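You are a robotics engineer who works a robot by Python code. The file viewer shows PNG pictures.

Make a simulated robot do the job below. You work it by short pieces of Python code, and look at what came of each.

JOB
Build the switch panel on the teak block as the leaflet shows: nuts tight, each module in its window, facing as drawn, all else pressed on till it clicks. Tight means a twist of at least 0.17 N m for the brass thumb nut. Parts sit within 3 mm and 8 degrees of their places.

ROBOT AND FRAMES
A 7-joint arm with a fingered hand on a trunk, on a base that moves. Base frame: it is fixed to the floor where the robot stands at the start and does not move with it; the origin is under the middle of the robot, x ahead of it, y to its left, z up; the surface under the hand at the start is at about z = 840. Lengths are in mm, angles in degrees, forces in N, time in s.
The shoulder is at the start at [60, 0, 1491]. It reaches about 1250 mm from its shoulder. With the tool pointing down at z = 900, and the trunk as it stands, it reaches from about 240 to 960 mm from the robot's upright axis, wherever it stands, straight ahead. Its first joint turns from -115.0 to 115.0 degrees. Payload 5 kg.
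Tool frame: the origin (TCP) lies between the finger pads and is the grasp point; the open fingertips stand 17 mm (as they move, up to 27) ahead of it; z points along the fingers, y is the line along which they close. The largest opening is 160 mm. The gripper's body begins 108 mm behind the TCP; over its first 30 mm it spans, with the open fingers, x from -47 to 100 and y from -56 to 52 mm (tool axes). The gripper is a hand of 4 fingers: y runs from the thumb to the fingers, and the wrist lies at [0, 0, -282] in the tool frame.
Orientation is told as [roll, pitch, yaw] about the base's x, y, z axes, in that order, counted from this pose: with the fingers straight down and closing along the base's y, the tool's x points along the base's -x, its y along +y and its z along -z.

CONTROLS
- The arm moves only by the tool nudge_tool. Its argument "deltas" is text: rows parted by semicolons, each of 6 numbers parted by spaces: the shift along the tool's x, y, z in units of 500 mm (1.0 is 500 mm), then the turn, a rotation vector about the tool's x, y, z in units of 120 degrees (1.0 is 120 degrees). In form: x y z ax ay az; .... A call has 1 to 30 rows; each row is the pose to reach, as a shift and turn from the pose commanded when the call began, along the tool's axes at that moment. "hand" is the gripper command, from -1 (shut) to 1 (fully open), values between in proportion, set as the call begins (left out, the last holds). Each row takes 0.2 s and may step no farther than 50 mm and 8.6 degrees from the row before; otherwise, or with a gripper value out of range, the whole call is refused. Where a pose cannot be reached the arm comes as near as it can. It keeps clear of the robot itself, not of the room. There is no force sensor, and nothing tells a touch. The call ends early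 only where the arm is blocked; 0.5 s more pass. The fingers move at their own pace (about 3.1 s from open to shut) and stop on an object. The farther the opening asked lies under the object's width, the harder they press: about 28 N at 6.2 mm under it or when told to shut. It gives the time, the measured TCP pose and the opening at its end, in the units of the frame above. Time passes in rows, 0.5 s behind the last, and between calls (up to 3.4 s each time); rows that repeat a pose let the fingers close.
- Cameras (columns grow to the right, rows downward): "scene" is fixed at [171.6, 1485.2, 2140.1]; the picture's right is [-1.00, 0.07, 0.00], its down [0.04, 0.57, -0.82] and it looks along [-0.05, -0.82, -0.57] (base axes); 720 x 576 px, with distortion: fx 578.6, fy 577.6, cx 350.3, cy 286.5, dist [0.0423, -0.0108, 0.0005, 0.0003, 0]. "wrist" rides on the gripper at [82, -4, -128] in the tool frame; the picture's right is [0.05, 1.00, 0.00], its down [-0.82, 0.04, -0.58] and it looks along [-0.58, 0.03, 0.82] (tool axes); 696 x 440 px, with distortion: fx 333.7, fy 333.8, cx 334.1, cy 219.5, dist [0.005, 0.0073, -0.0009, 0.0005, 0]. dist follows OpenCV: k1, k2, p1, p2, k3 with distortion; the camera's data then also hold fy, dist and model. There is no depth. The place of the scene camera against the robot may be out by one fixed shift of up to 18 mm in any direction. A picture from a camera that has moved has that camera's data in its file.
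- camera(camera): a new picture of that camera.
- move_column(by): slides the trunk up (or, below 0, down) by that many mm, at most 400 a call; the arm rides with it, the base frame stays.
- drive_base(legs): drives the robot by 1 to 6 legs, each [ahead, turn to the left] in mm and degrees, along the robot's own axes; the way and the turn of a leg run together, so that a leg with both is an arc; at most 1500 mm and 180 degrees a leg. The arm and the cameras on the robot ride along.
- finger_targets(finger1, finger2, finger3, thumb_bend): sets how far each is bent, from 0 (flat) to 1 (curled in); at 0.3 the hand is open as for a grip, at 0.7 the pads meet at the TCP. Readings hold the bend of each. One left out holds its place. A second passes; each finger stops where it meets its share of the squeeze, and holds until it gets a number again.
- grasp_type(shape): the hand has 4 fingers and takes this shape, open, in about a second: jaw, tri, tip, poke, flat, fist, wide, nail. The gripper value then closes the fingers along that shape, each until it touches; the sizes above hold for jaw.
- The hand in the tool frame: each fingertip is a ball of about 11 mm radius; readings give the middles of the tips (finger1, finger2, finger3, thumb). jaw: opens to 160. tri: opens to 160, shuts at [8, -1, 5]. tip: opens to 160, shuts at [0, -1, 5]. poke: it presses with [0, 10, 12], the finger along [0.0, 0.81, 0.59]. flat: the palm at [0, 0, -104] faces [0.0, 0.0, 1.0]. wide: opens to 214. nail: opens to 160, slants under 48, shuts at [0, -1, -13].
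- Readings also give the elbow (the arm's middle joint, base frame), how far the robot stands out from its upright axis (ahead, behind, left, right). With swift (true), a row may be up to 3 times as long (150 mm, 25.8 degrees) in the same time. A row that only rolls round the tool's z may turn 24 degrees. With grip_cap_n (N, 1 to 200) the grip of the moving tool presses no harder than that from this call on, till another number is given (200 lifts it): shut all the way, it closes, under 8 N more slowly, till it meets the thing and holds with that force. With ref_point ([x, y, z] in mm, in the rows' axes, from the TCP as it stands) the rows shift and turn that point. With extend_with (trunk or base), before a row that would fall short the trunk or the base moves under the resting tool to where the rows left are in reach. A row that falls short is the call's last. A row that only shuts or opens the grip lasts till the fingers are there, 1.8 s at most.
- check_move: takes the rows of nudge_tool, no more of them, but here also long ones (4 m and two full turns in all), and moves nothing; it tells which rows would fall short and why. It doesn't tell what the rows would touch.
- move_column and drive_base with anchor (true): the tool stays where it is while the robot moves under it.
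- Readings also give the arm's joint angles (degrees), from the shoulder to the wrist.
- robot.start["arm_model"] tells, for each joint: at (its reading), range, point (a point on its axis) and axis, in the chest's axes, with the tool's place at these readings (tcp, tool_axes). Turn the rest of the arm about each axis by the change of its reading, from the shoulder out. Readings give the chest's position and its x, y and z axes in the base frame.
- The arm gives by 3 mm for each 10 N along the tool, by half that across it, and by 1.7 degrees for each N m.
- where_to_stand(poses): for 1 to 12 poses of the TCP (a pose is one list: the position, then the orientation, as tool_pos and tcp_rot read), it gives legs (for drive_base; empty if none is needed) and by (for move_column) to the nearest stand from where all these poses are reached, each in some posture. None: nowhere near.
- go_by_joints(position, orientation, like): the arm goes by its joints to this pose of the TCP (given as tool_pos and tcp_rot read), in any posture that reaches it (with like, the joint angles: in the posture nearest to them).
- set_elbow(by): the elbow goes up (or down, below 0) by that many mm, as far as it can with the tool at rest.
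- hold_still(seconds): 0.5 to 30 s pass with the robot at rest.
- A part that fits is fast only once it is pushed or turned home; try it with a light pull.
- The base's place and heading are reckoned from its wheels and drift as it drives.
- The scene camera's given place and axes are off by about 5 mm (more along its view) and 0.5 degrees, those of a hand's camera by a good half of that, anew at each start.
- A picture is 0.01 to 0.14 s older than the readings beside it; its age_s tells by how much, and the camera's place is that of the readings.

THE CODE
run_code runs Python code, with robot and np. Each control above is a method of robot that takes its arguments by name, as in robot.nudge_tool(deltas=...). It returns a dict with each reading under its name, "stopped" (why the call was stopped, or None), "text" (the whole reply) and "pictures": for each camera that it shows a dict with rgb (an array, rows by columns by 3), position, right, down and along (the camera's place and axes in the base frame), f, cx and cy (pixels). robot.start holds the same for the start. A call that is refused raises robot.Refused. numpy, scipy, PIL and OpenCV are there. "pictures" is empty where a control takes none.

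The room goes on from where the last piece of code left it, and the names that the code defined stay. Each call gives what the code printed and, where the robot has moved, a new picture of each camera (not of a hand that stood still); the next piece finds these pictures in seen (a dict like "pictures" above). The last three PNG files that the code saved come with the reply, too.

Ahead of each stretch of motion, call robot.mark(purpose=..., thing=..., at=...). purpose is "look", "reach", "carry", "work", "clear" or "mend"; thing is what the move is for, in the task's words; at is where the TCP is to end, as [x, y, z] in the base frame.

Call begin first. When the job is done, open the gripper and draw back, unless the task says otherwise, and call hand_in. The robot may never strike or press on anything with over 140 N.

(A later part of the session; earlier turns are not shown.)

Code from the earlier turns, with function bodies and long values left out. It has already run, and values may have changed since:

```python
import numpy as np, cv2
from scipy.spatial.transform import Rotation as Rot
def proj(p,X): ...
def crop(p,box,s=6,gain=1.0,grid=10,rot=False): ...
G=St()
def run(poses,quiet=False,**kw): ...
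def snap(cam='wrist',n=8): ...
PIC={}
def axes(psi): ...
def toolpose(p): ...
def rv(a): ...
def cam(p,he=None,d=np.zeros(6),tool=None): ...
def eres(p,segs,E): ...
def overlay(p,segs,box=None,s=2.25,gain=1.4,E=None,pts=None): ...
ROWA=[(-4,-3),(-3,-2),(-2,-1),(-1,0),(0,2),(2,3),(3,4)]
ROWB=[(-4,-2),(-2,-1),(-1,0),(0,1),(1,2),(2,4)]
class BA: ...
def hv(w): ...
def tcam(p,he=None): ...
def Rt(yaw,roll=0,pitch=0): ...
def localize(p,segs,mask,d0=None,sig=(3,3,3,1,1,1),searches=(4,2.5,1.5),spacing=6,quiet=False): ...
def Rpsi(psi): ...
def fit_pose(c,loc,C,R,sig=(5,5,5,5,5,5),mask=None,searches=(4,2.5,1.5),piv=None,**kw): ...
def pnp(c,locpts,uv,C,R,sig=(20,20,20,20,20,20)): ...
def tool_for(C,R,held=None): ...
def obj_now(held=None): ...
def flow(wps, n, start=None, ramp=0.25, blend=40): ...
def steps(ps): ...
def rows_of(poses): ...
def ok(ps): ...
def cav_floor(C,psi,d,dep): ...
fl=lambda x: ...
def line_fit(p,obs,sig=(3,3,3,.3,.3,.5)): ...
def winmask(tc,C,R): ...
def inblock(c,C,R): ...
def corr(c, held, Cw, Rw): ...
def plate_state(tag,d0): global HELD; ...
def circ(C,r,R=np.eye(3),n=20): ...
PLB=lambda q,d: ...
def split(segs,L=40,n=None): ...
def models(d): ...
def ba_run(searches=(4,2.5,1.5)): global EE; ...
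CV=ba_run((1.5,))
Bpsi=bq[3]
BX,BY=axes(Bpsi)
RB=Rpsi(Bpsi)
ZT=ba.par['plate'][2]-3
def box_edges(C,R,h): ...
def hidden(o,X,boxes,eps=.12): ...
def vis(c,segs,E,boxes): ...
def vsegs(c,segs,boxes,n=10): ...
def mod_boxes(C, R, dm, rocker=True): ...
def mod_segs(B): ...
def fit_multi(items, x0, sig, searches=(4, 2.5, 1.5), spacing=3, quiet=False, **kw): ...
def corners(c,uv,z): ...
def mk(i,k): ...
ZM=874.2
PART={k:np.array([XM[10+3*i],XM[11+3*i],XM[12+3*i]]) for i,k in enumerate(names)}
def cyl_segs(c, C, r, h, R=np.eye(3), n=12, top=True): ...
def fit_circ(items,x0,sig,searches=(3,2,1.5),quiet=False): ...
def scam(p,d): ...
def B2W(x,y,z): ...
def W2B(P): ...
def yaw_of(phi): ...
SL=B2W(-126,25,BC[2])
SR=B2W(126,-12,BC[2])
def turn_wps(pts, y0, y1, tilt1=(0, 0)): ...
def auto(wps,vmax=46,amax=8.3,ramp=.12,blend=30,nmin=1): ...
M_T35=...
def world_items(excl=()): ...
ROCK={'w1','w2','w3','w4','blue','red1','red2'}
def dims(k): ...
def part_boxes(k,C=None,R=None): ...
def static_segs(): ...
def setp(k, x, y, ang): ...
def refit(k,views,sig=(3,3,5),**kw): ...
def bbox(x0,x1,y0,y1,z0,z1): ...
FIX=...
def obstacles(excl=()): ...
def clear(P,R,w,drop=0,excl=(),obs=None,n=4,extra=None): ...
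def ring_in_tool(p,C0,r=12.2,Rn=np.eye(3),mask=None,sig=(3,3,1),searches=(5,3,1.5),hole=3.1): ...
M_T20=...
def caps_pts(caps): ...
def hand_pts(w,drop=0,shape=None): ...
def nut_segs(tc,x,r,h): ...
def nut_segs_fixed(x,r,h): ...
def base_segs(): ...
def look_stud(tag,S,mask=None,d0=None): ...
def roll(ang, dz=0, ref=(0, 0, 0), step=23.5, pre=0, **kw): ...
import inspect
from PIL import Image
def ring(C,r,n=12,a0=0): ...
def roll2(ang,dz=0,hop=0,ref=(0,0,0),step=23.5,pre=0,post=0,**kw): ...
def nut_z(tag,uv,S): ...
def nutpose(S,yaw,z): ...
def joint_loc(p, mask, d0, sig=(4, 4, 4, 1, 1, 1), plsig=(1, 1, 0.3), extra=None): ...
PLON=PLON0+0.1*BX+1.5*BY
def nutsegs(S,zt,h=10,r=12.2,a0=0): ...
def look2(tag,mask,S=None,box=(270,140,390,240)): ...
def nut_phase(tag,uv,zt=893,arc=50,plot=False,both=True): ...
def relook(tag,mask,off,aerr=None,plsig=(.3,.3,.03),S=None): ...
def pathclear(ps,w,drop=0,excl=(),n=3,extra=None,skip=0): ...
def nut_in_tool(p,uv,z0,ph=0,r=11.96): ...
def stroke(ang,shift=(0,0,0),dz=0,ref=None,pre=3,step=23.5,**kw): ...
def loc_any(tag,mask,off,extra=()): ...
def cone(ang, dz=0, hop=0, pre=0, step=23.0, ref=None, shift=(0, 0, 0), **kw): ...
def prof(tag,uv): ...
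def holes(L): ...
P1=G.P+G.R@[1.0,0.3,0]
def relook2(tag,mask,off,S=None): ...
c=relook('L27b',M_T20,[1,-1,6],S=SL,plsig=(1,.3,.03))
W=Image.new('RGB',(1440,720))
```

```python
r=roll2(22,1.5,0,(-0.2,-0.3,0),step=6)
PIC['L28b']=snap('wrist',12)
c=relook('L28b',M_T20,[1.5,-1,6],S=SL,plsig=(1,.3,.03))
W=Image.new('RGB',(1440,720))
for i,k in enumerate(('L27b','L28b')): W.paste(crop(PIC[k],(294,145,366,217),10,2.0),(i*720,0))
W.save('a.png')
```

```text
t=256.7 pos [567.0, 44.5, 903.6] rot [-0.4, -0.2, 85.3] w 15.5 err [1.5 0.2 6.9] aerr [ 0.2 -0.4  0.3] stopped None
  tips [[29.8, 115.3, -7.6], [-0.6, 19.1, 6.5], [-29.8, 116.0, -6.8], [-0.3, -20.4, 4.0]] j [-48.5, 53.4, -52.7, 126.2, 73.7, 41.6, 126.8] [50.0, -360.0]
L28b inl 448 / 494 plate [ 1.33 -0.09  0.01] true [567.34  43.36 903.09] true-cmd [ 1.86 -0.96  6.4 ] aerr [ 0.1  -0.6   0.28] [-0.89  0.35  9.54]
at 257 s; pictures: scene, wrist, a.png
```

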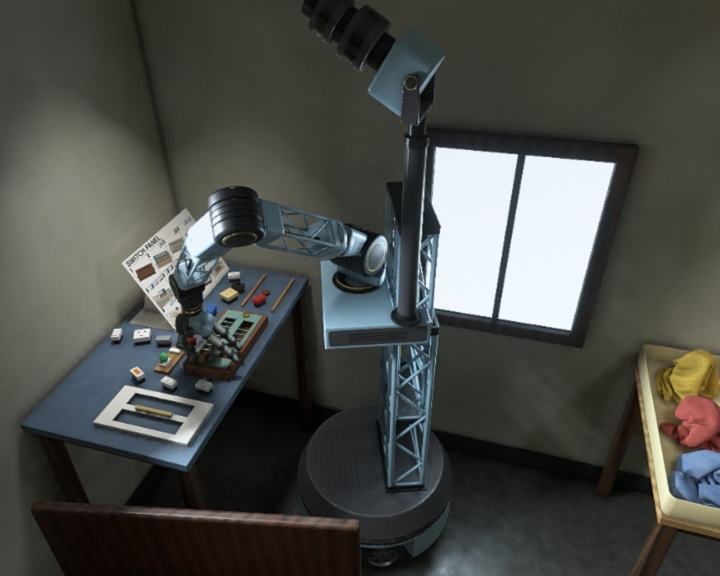

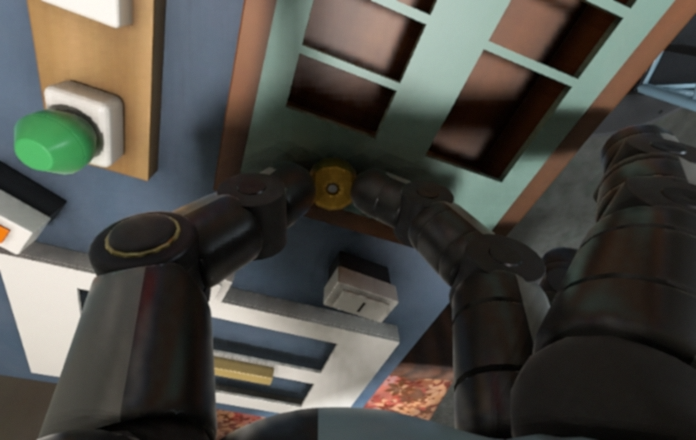

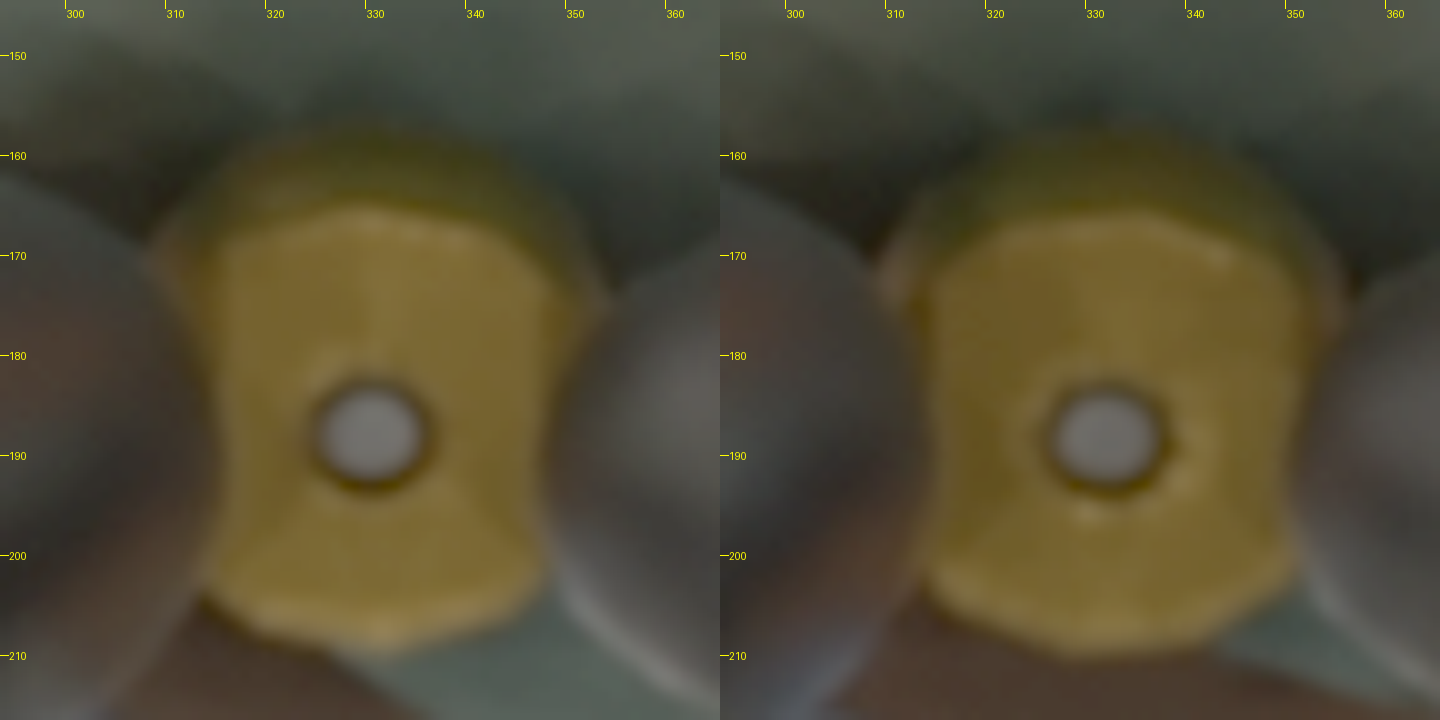

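```python
robot.mark(purpose='clear',thing='second brass thumb nut',at=[float(v) for v in G.P+[0,0,24]])
r=run([(G.P+[0,0,z],G.R) for z in(6,13,20,24)],hand=hv(40))
PIC['L29b']=snap('wrist',16); c=relook('L29b',M_T35,[1,-1.2,-.6],S=SL,plsig=(1,.3,.03))
overlay(c,c['S']+sum([mod_segs(part_boxes(k)) for k in('w1','w2','orange')],[]),None,2,1.6).save('b.png')
print([ (k,np.round(W2B(np.r_[v[:2],0])[:2],1),round((v[2]-Bpsi+90)%360,1)) for k,v in PART.items()])
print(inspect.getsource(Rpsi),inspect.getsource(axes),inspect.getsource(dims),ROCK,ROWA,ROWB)
```

```text
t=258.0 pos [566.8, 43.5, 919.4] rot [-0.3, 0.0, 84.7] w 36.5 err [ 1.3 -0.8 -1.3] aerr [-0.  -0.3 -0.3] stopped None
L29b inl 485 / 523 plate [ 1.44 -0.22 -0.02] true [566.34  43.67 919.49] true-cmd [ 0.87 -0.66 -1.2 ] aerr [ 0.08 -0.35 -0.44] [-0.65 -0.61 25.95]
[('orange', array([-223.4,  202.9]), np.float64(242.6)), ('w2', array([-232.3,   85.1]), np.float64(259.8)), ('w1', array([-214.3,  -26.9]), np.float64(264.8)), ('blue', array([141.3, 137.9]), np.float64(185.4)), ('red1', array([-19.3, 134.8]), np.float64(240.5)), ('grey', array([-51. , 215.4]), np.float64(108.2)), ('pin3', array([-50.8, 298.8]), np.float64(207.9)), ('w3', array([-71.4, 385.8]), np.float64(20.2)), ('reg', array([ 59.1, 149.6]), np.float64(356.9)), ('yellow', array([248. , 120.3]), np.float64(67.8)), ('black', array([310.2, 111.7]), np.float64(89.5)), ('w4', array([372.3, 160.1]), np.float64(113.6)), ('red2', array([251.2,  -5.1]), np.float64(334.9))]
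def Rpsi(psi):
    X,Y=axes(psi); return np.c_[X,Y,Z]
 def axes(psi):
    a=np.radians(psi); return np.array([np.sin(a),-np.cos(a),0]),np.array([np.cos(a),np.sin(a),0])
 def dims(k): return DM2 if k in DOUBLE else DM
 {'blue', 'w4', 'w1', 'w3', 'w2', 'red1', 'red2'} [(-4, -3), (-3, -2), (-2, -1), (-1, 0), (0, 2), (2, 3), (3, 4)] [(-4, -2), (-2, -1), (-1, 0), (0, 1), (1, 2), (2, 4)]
at 258 s; pictures: scene, wrist, b.png
```

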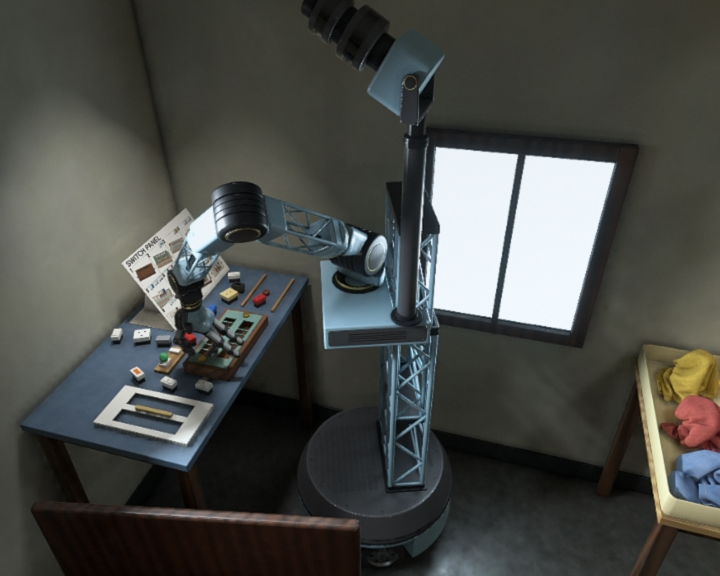

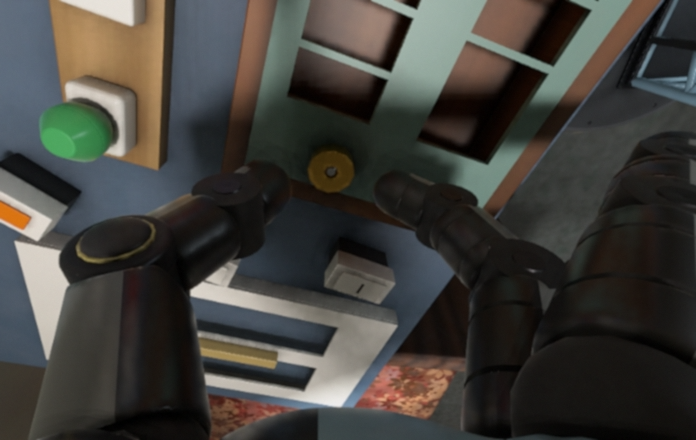

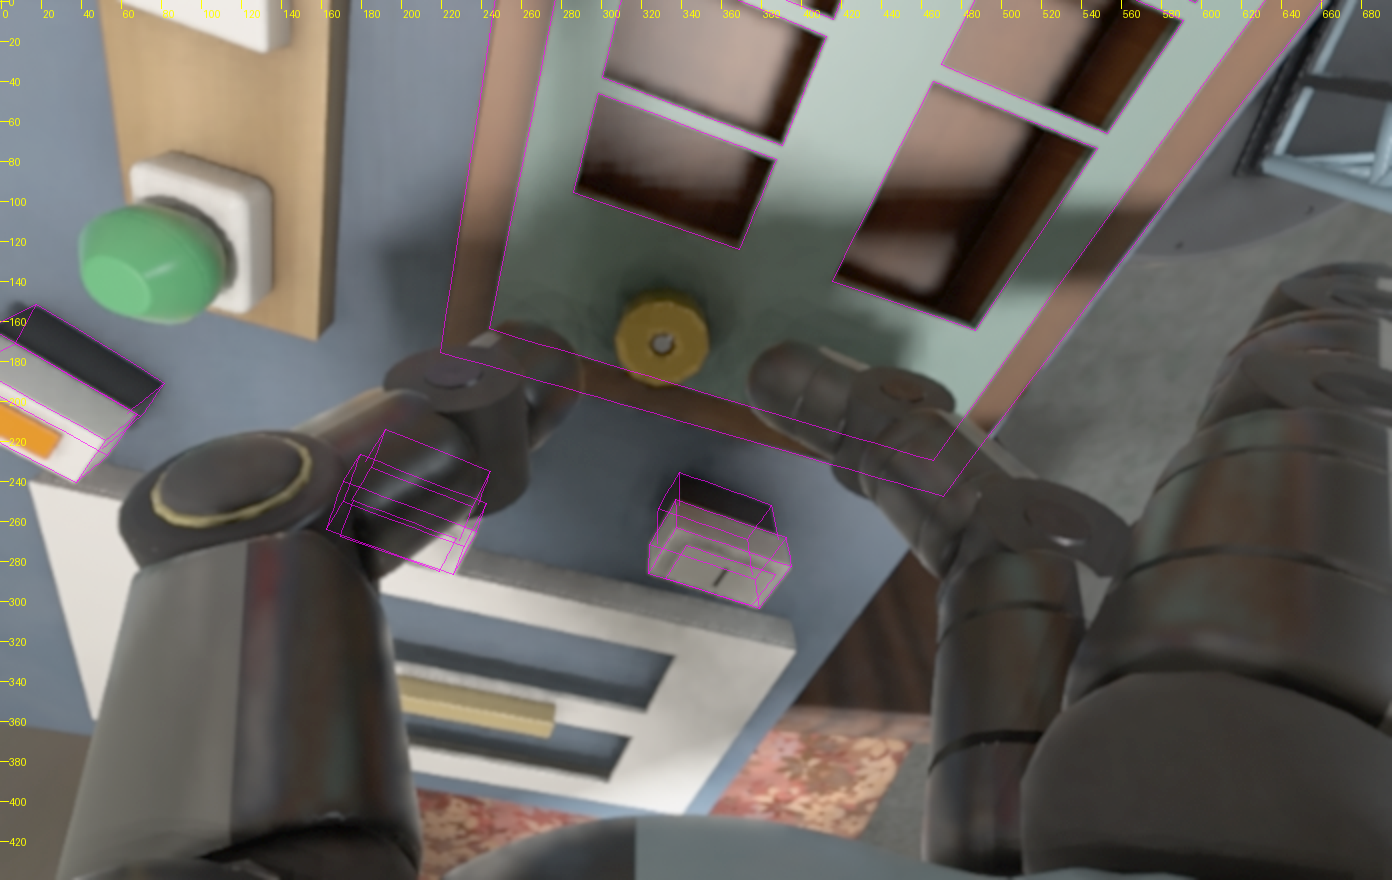

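```python
for k,f in(('L1','a.png'),('L2','b.png')):
    crop(PIC[k],(0,0,696,440),2.3,1.2,grid=0).save(f)
```

```text
at 258 s; pictures: a.png, b.png
```

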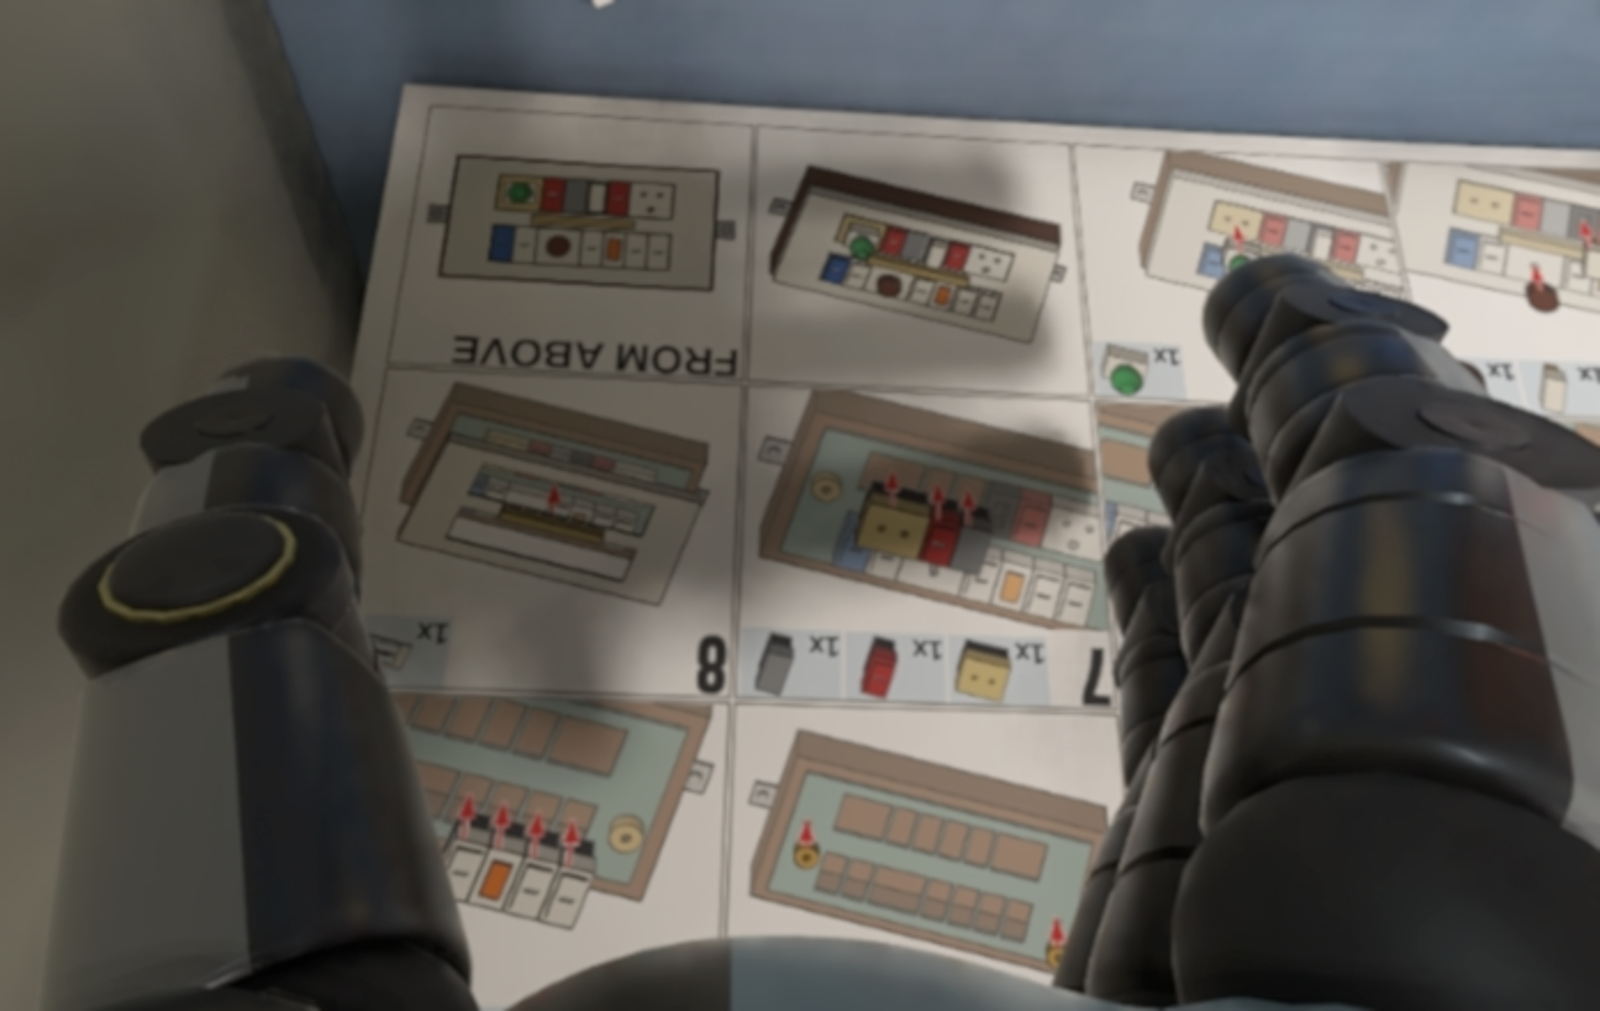

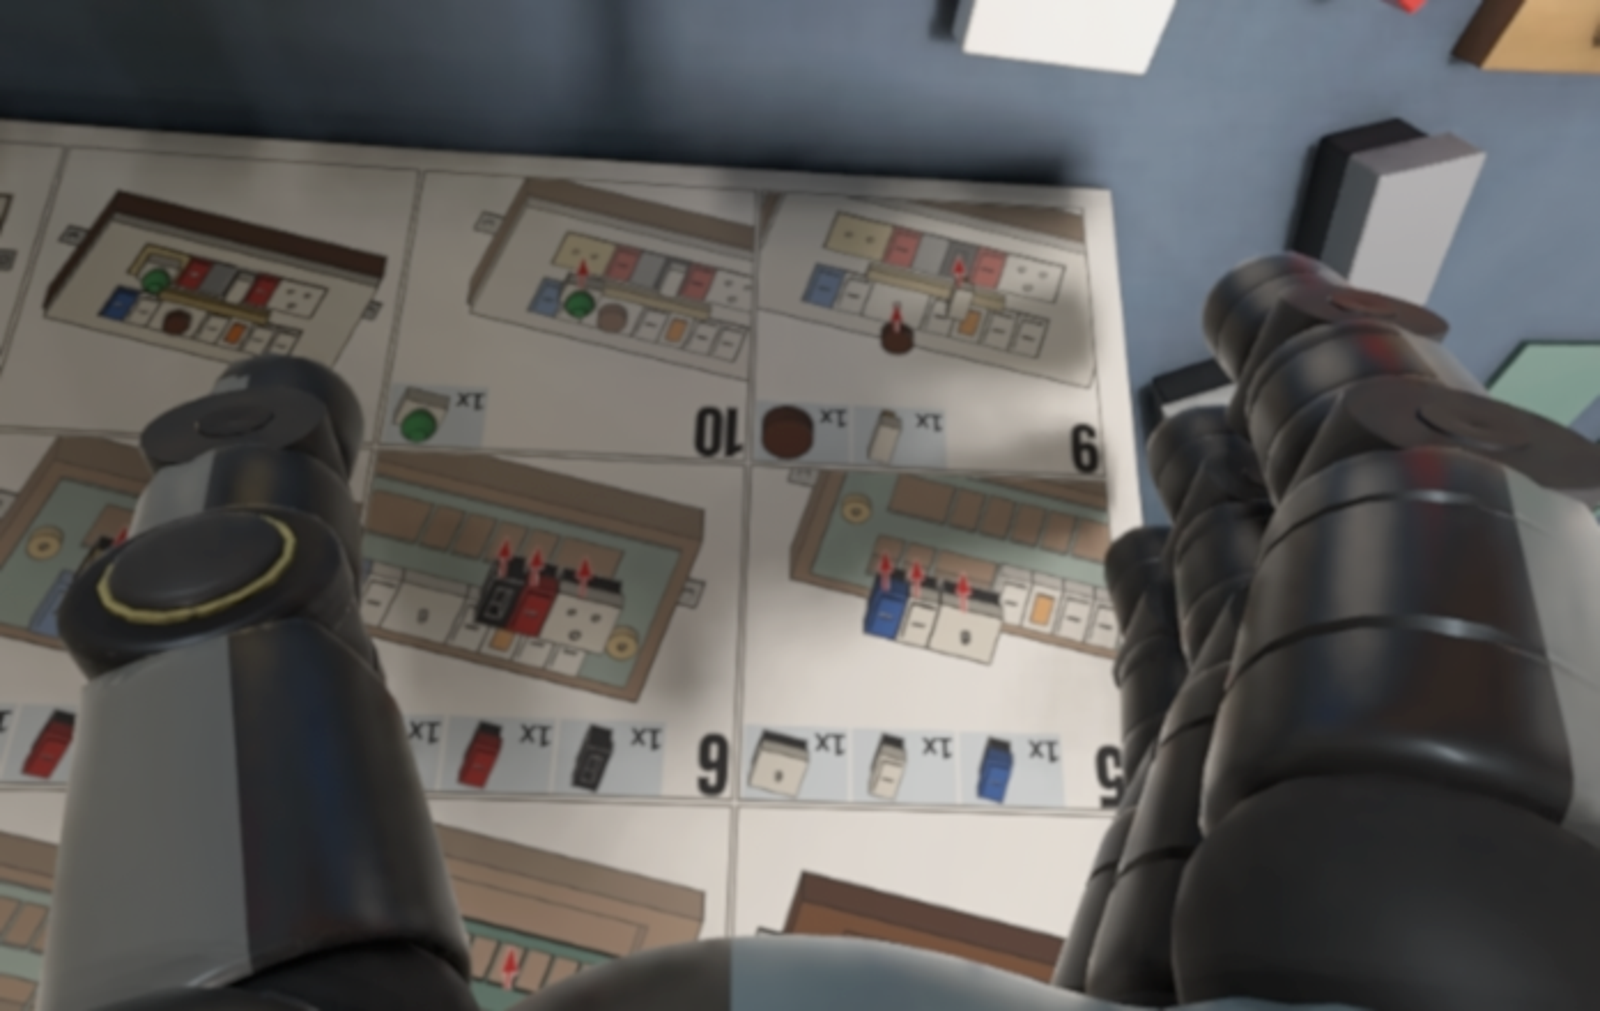

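```python
G.shape='tip'
PLON=PLON+1.2*BX+0.1*BY
SLOT={'w1':(-89.25,34),'w2':(-63.75,34),'orange':(-38.25,34),'w3':(-12.75,34),'reg':(25.5,34),'w4':(63.75,34),'blue':(89.25,34),
 'pin3':(-76.5,-34),'red1':(-38.25,-34),'black':(-12.75,-34),'grey':(12.75,-34),'red2':(38.25,-34),'yellow':(76.5,-34)}
ORDER=list(SLOT)
ZP=882.5; ZS=ZP+14.9
def slotC(k,z=ZS): return np.r_[(PLON+SLOT[k][0]*BX+SLOT[k][1]*BY)[:2],z]
FIX['nuts']=[(S+[0,0,8],RB,(12,12,5.5)) for S in(SL,SR)]
FIX['lamp'][1]=(B2W(-149.8,150.3,869.5),RB,(13.7,13.7,30))
def obs_at(k):
    i=ORDER.index(k); o={n:v for n,v in FIX.items()}
    for j,n in enumerate(ORDER):
        if j<i: o[n]=part_boxes(n,slotC(n),RB)
        elif j>i: o[n]=part_boxes(n)
    return o
for k in ORDER:
    o=obs_at(k); v=PART[k]; a=(v[2]-Bpsi+90)%180; C=np.array([v[0],v[1],ZM])
    for phi in(a,a+180):
        s='%-6s phi %3.0f'%(k,phi)
        for ro,pit in((-3,0),):
            R=Rt(yaw_of(phi),ro,pit); P=C-[0,0,5]-R@[0,-1,5]
            s+='  open %s  curl %s'%(clear(P,R,58,0,obs=o,n=2),clear(P,R,44,14,obs=o,n=1))
        print(s)
```

```text
w1     phi  85  open [(4.6, 'w2', 'idle'), (15.1, 'table', 'th')]  curl [(-10.4, 'w2', 'idle')]
w1     phi 265  open [(15.1, 'table', 'th'), (29.9, 'w2', 'th')]  curl [(15.5, 'table', 'th')]
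w2     phi  80  open [(9.1, 'orange', 'idle'), (15.1, 'table', 'th')]  curl [(-6.8, 'orange', 'idle')]
w2     phi 260  open [(15.1, 'table', 'th'), (22.3, 'cover', 'f2')]  curl [(11.7, 'cover', 'idle')]
orange phi  63  open [(15.1, 'table', 'th'), (17.5, 'cover', 'th')]  curl [(15.5, 'table', 'th')]
orange phi 243  open [(15.1, 'table', 'th'), (21.3, 'cover', 'f2')]  curl [(11.7, 'cover', 'idle')]
w3     phi  20  open [(-49.1, 'wall', 'cam'), (15.1, 'table', 'th')]  curl [(-49.1, 'wall', 'cam')]
w3     phi 200  open [(-16.8, 'wall', 'palm'), (15.1, 'table', 'th')]  curl [(-16.8, 'wall', 'palm')]
reg    phi 177  open [(1.0, 'blue', 'th'), (1.2, 'red1', 'f2')]  curl [(-2.8, 'red1', 'idle')]
reg    phi 357  open [(-0.4, 'red1', 'th'), (2.3, 'blue', 'f2')]  curl [(2.7, 'blue', 'idle')]
w4     phi 114  open [(-15.5, 'leaflet', 'idle'), (15.1, 'table', 'th')]  curl [(-16.8, 'leaflet', 'idle')]
w4     phi 294  open [(6.8, 'wallR', 'cam'), (12.2, 'leaflet', 'th')]  curl [(6.8, 'wallR', 'cam')]
blue   phi   5  open [(8.0, 'yellow', 'idle'), (15.1, 'table', 'th')]  curl [(-7.0, 'yellow', 'idle')]
blue   phi 185  open [(9.3, 'block', 'idle'), (12.7, 'red1', 'idle')]  curl [(5.6, 'block', 'idle')]
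pin3   phi  28  open [(-4.0, 'leaflet', 'idle'), (15.1, 'table', 'th')]  curl [(-1.2, 'leaflet', 'idle')]
pin3   phi 208  open [(3.3, 'leaflet', 'palm'), (15.1, 'table', 'th')]  curl [(3.3, 'leaflet', 'palm')]
red1   phi  60  open [(-5.1, 'leaflet', 'idle'), (1.2, 'block', 'th')]  curl [(2.5, 'leaflet', 'idle')]
red1   phi 240  open [(-12.7, 'w2', 'idle'), (-9.0, 'orange', 'idle')]  curl [(-18.0, 'orange', 'idle')]
black  phi  90  open [(-3.3, 'leaflet', 'idle'), (8.6, 'battens', 'th')]  curl [(5.5, 'leaflet', 'idle')]
black  phi 270  open [(7.8, 'red2', 'idle'), (13.6, 'battens', 'f2')]  curl [(-0.1, 'red2', 'idle')]
grey   phi 108  open [(13.3, 'board', 'th'), (15.1, 'table', 'th')]  curl [(12.8, 'board', 'th')]
grey   phi 288  open [(4.5, 'block', 'idle'), (15.1, 'table', 'th')]  curl [(13.8, 'block', 'idle')]
red2   phi 155  open [(-0.3, 'block', 'idle'), (6.2, 'knob', 'th')]  curl [(-12.3, 'block', 'idle')]
red2   phi 335  open [(10.2, 'knob', 'f2'), (15.1, 'table', 'th')]  curl [(12.7, 'knob', 'f2')]
yellow phi  68  open [(-12.4, 'leaflet', 'idle'), (15.1, 'table', 'th')]  curl [(-4.8, 'leaflet', 'idle')]
yellow phi 248  open [(12.1, 'block', 'idle'), (15.1, 'table', 'th')]  curl [(14.5, 'block', 'idle')]
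at 258 s; pictures: none, as the robot has not moved
```

```python
ORDER=['w1','w2','orange','w3','blue','w4','reg','red1','pin3','black','grey','red2','yellow']
def gpose(C,phi,ro,pit,depth=5):
    R=Rt(yaw_of(phi),ro,pit); return C-[0,0,depth]-R@[0,-1,5],R
def search(k,narrow=False,top=3):
    o=obs_at(k); o.pop('table'); v=PART[k]; a=(v[2]-Bpsi+90+(90 if narrow else 0))%180; C=np.array([v[0],v[1],ZM]); wd=(24.7 if narrow else 46)
    for phi in(a,a+180):
        res=[]
        for ro in(0,-3,-6,-9,-12):
            for pit in range(-25,26,5):
                P,R=gpose(C,phi,ro,pit); c1=clear(P,R,wd+10,0,obs=o,n=1)[0]; c2=clear(P,R,wd-2,12,obs=o,n=1)[0]
                idle=min((P+R@[x,107,-1])[2] for x in(-30,30))-13-ZT
                m=min(c1[0],c2[0],idle); res.append((round(min(m,12)-.25*abs(ro+3)-.15*abs(pit),1),ro,pit,c1,c2))
        res.sort(reverse=True); print(k,'narrow' if narrow else '','phi %.0f'%phi,res[0])
for k in ORDER: search(k)
search('red1',True); search('w4',True); search('black',True)
```

```text
w1  phi 85 (8.0, -12, 5, (24.0, 'block', 'idle'), (11.0, 'w2', 'idle'))
w1  phi 265 (12.0, -3, 0, (30.5, 'w2', 'th'), (33.6, 'w2', 'th'))
w2  phi 80 (9.7, -12, 0, (17.6, 'cover', 'th'), (11.9, 'orange', 'idle'))
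w2  phi 260 (12.0, -3, 0, (22.4, 'cover', 'f2'), (13.8, 'cover', 'idle'))
orange  phi 63 (12.0, -3, 0, (18.0, 'cover', 'th'), (20.7, 'cover', 'th'))
orange  phi 243 (12.0, -3, 0, (21.7, 'cover', 'f2'), (13.8, 'cover', 'idle'))
w3  phi 20 (-25.6, -12, 25, (-19.0, 'wall', 'idle'), (-19.6, 'wall', 'idle'))
w3  phi 200 (9.1, -3, -15, (11.3, 'leaflet', 'wrist'), (11.3, 'leaflet', 'wrist'))
blue  phi 5 (0.9, -6, -5, (2.4, 'reg', 'th'), (3.3, 'yellow', 'idle'))
blue  phi 185 (7.3, -12, 0, (9.6, 'reg', 'f2'), (12.0, 'reg', 'idle'))
w4  phi 114 (-15.5, -9, 0, (-14.0, 'leaflet', 'idle'), (-13.7, 'leaflet', 'idle'))
w4  phi 294 (11.2, -3, 5, (12.3, 'leaflet', 'th'), (13.7, 'leaflet', 'th'))
reg  phi 177 (4.2, -12, 0, (6.4, 'red1', 'f2'), (10.4, 'red1', 'f2'))
reg  phi 357 (0.6, 0, 0, (1.4, 'red1', 'th'), (6.2, 'red1', 'th'))
red1  phi 60 (0.3, -3, -20, (3.5, 'leaflet', 'idle'), (3.3, 'leaflet', 'idle'))
red1  phi 240 (-13.2, -12, 5, (1.3, 'w1', 'idle'), (-10.2, 'w1', 'idle'))
pin3  phi 28 (6.8, -12, -20, (12.3, 'leaflet', 'idle'), (13.5, 'wall', 'cam'))
pin3  phi 208 (10.5, 0, 5, (13.2, 'leaflet', 'palm'), (13.2, 'leaflet', 'palm'))
black  phi 90 (4.4, -9, 0, (5.9, 'leaflet', 'idle'), (11.2, 'battens', 'th'))
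black  phi 270 (9.8, -12, 0, (19.5, 'battens', 'f2'), (13.1, 'red2', 'idle'))
grey  phi 108 (12.0, -3, 0, (13.1, 'board', 'th'), (12.8, 'board', 'th'))
grey  phi 288 (10.5, -6, -5, (13.6, 'block', 'idle'), (14.2, 'block', 'idle'))
red2  phi 155 (0.4, -12, 0, (3.0, 'knob', 'th'), (2.6, 'nuts', 'idle'))
red2  phi 335 (11.2, -6, 0, (12.0, 'knob', 'f2'), (13.9, 'knob', 'f2'))
yellow  phi 68 (6.0, -12, 25, (12.7, 'leaflet', 'idle'), (15.0, 'leaflet', 'idle'))
yellow  phi 248 (12.0, -3, 0, (12.1, 'block', 'idle'), (13.5, 'block', 'idle'))
red1 narrow phi 150 (2.5, -12, 25, (15.3, 'board', 'f2'), (8.5, 'lamp', 'idle'))
red1 narrow phi 330 (-5.0, -12, -20, (4.6, 'board', 'th'), (0.2, 'w4', 'idle'))
w4 narrow phi 24 (-30.9, -12, -25, (-24.9, 'wallR', 'idle'), (-14.4, 'wallR', 'idle'))
w4 narrow phi 204 (4.8, -9, 0, (6.3, 'wallR', 'wrist'), (6.3, 'wallR', 'wrist'))
black narrow phi 180 (-5.0, -12, 0, (-2.7, 'yellow', 'f2'), (0.9, 'yellow', 'f2'))
black narrow phi 360 (-8.1, -3, 0, (-8.1, 'yellow', 'th'), (-3.2, 'yellow', 'th'))
at 258 s; pictures: none, as the robot has not moved
```

```python
G.off=np.array([0.8,-1.0,-0.9]); DONE=[]
def cur_obs(excl=()):
    o={n:v for n,v in FIX.items() if n not in excl}
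    for n in PART:
        if n in excl: continue
        o[n]=part_boxes(n,slotC(n),RB) if n in DONE else part_boxes(n)
    return o
def obstacles(excl=()): return cur_obs(excl)
def tolist(P): return [round(float(v),1) for v in P]
def yawpose(P,yaw,ro=0,pit=0): return np.array(P,float),Rt(yaw,ro,pit)
def gp(k,yaw,ro,pit,depth=5):
    v=PART[k]; C=np.array([v[0],v[1],ZM]); R=Rt(yaw,ro,pit); return C-[0,0,depth]-R@[0.5,-1,5]-G.off,R
def pyaw(k,near,narrow=False):
    y=PART[k][2]-90+(90 if narrow else 0); return y+180*np.round((near-y)/180)
k='w1'; yw=pyaw(k,-296); print(yw)
Pg,Rg=gp(k,yw,-3,0)
wps=[(G.P+[0,0,6]+.3*(Pg-G.P)*[1,1,0],Rt(G.yaw-7,-1)),(Pg+[0,0,38],Rg),(Pg,Rg)]
ps=auto(wps,blend=18,vmax=34,ramp=.3); print(len(ps),pathclear(ps,58,n=4),ok(ps))
robot.mark(purpose='reach',thing='white switch',at=tolist(Pg))
r=run(ps,hand=hv(58)); G.yaw=yw; print(r['fingertips'])
p=PIC['w1a']=snap('wrist',12); c=cam(p)
overlay(c,mod_segs(part_boxes(k)),None,2,1.5).save('a.png')
```

```text
-296.2729611247801
6 [(4.8, 'w1', 'th', 5), (16.0, 'table', 'th', 5), (21.5, 'nuts', 'th', 0), (22.6, 'block', 'th', 0)] True
t=259.6 pos [548.9, 146.5, 874.1] rot [3.0, 0.2, 63.5] w 56.5 err [-0.3 -0.6 -1. ] aerr [-0.2  0.1 -0.2] stopped None
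[[30.1, 122.5, -12.2], [0.2, 38.9, 7.7], [-30.0, 121.7, -11.5], [-0.4, -42.6, 4.5]]
at 260 s; pictures: scene, wrist, a.png
```

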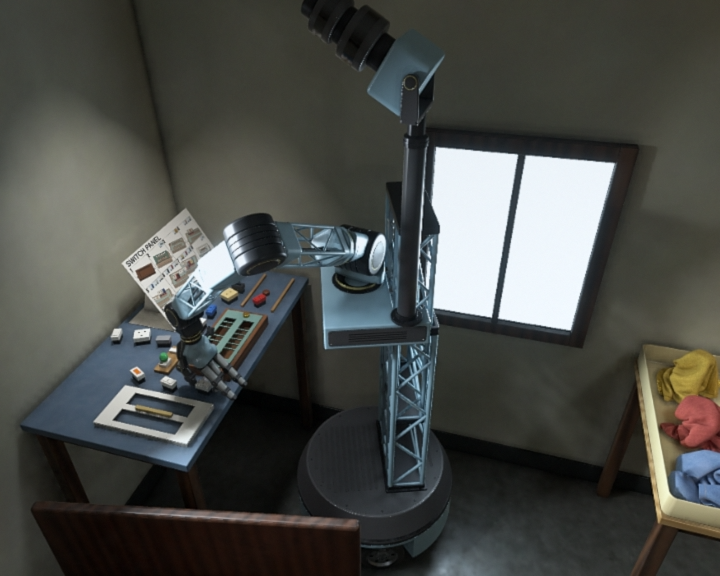

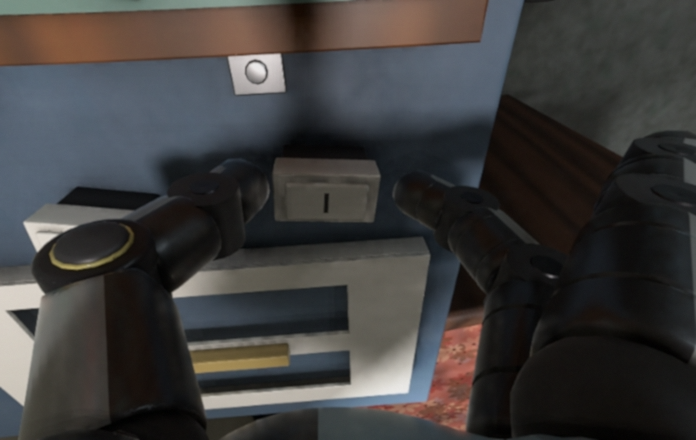

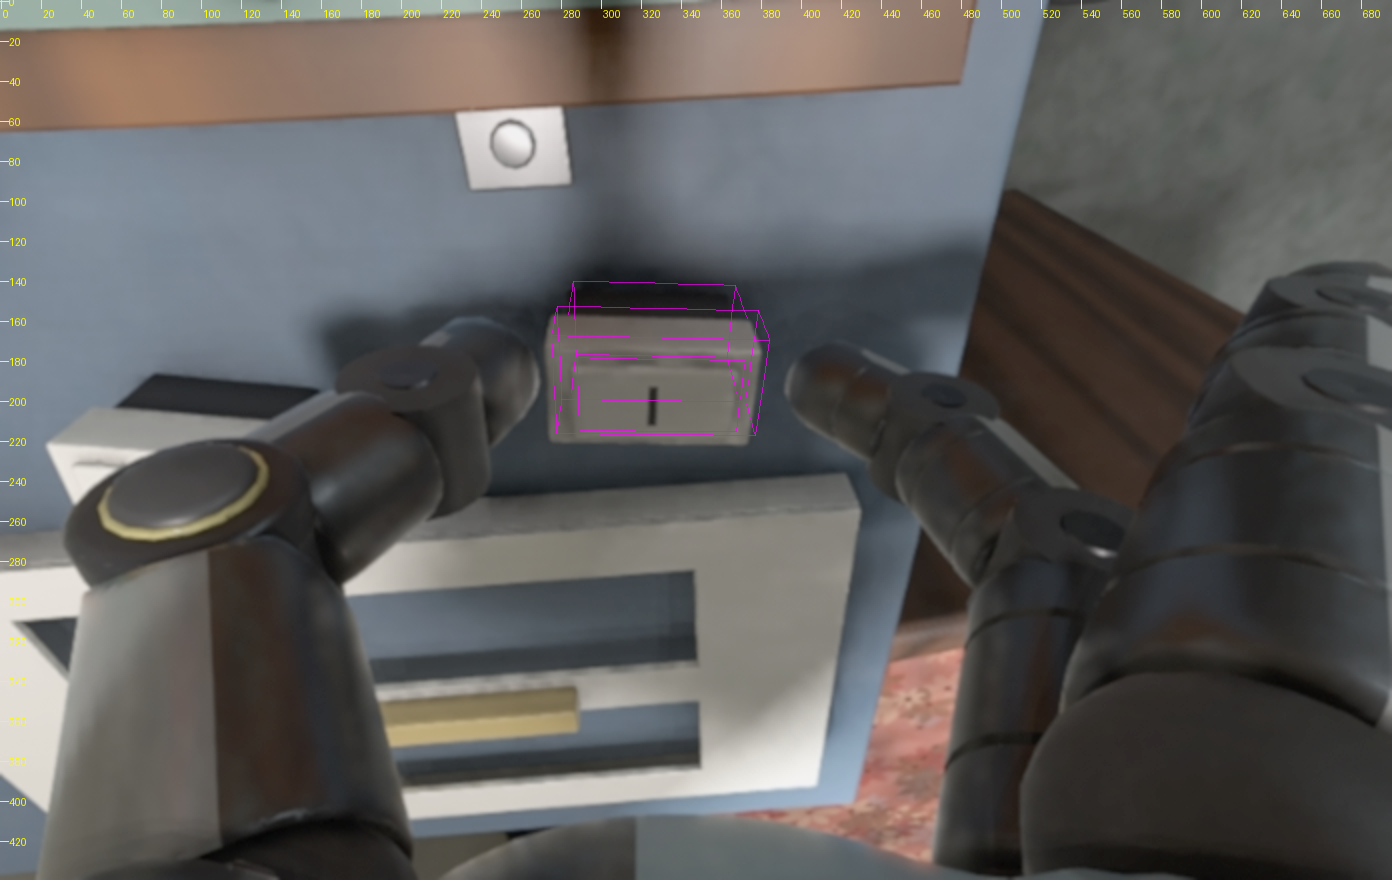

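```python
def handmask(p,grow=3):
    T=p['tips']; t=tcam(p); m=np.zeros((440,696),np.uint8); w=T[1][1]-T[3][1]-24; f=(w-36)/124
    caps=[(T[1],(0,46+40*f+2,-13-5*f),10.5),((0,46+40*f+2,-13-5*f),(0,58+8*f,-52-5*f),13),((0,58+8*f,-52),(0,40,-108),16),
          (T[3],(0,-41-39*f-3,-19),12.5),((0,-41-39*f-3,-19),(0,-60-7*f,-57),16),((0,-60-7*f,-57),(0,-38,-115),21)]
    for j in(0,2): caps+=[(T[j],(T[j][0],T[j][1]*.55+37,-36),12),((T[j][0],T[j][1]*.55+37,-36),(T[j][0],40,-108),16)]
    for A,B,r in caps:
        for s in np.linspace(0,1,14):
            X=np.array(A,float)*(1-s)+np.array(B,float)*s; z=(X-t['position'])@t['along']
            if z<25: continue
            u=proj(t,X); d=np.linalg.norm(X-t['position'])
            if u[0]<-5e3: continue
            cv2.circle(m,(int(u[0]),int(u[1])),int(r*t['f']*d/z/z+grow),1,-1)
    cv2.fillPoly(m,[np.array([(205,440),(255,410),(330,400),(480,415),(696,300),(696,440)],np.int32)],1)
    return m>0
MOD0=np.array([[0,-1.,0],[-1,0,0],[0,0,-1]]).T
def fit_held(p,k,C0,R0,sig=(3,3,2,2,2,3),searches=(5,3,1.5),quiet=False,mask=None):
    t=tcam(p); m=handmask(p) if mask is None else mask
    def T(x): return C0+x[:3],rv(x[3:])@R0
    f=lambda x:(lambda B:(mod_segs(B),B))(part_boxes(k,*T(x)))
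    x=fit_multi([(t,m,f)],np.zeros(6),sig,searches=searches,spacing=3,quiet=True); C,R=T(x)
    if not quiet: print(k,'in tool',C,'drot',x[3:],'n',len(G.E[0]),'med',G.med,'sd',G.sd)
    return C,R
def showfit(p,k,C,R,box=(250,125,410,240),s=7,gain=1.8):
    t=tcam(p); B=part_boxes(k,C,R); return overlay(t,vsegs(t,mod_segs(B),B),box,s,gain,E=G.E[0])
p=PIC['w1a']; Pt=G.P+G.off; C0=G.R.T@(np.r_[PART[k][:2],ZM]-Pt); R0=G.R.T@Rpsi(PART[k][2]); print(C0)
C,R=fit_held(p,k,C0+[-1.5,-1,0],R0)
showfit(p,k,C,R).save('a.png')
im=p['rgb'].copy(); im[handmask(p)]//=2; im[handmask(p),0]+=60; crop(im,(0,0,696,440),1.6,1.5,grid=0).save('b.png')
```

```text
[ 0.5  -0.74  0.01]
w1 in tool [-0.45 -2.1  -0.17] drot [1.6  3.14 1.28] n 228 med [0.37] sd [0.08 0.04 0.14 0.29 0.14 0.19]
at 260 s; pictures: a.png, b.png
```

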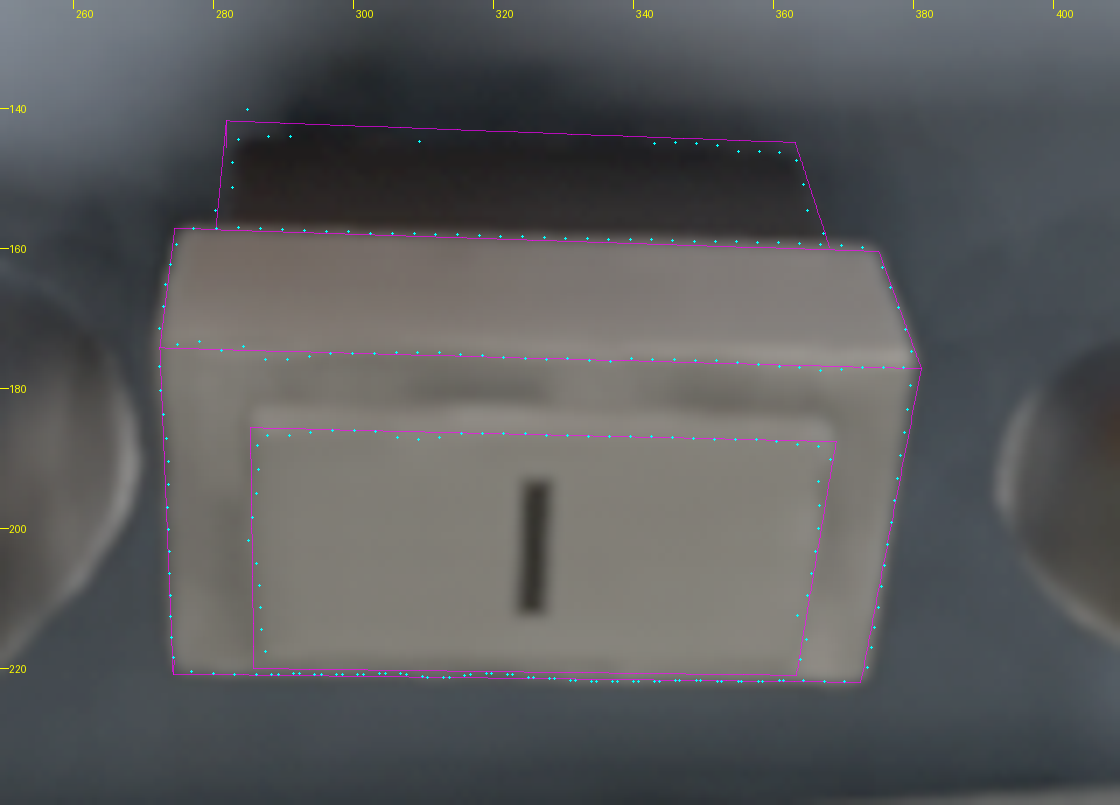

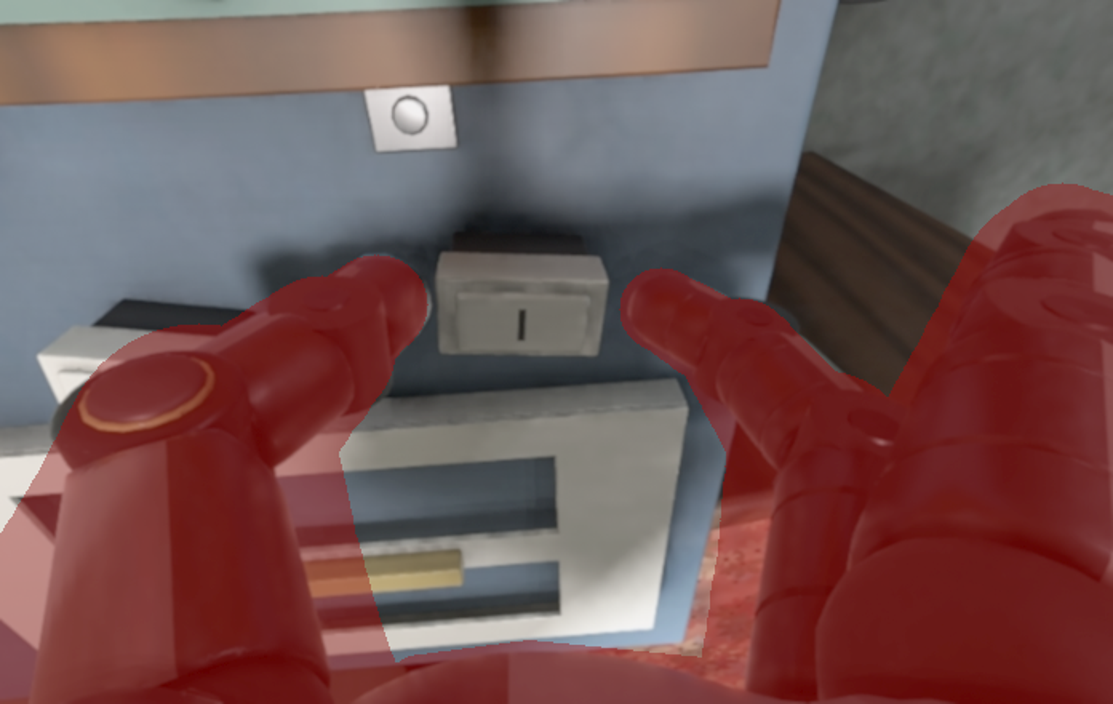

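```python
for t in('L15b','L16b','L17b','L22b','L23b','L25b','L26b','L27b','L28b','L13b','L19b','L8b','L12b'):
    import io,contextlib
    with contextlib.redirect_stdout(io.StringIO()): relook2(t,handmask(PIC[t]),CV[t]['T'][0]-PIC[t]['cmd'][0])
    print(t,'%.2f'%np.median(np.abs(eres(CV[t],base_segs(),CV[t]['E']))),np.round(proj(CV[t],np.r_[PART['w1'][:2],860])),np.round(proj(CV[t],np.r_[PART['w2'][:2],860])))
W=Image.new('RGB',(1500,1000))
for i,(t,kk) in enumerate((('L15b','w1'),('L16b','w2'),('L27b','w1'),('L28b','w1'),('L25b','w2'),('L22b','w2'))):
    c=CV[t]; u=proj(c,np.r_[PART[kk][:2],862]); B=part_boxes(kk)
    W.paste(overlay(c,vsegs(c,mod_segs(B),B),(u[0]-62,u[1]-62,u[0]+62,u[1]+62),4,2.0),((i%3)*500,(i//3)*500))
W.save('a.png')
```

```text
L15b 0.25 [150. 177.] [133. -87.]
L16b 0.18 [230. 263.] [ 91. 113.]
L17b 0.13 [319. 288.] [157. 232.]
L22b 0.18 [223. 263.] [ 89. 105.]
L23b 0.16 [304. 290.] [144. 222.]
L25b 0.20 [247. 266.] [102. 137.]
L26b 0.19 [248. 270.] [102. 142.]
L27b 0.16 [306. 287.] [146. 219.]
L28b 0.16 [360. 287.] [199. 266.]
L13b 0.27 [141.  19.] [ 382. -179.]
L19b 0.26 [150.  14.] [ 394. -172.]
L8b 0.16 [381. 277.] [222. 285.]
L12b 0.15 [359. 280.] [198. 268.]
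at 260 s; pictures: a.png
```

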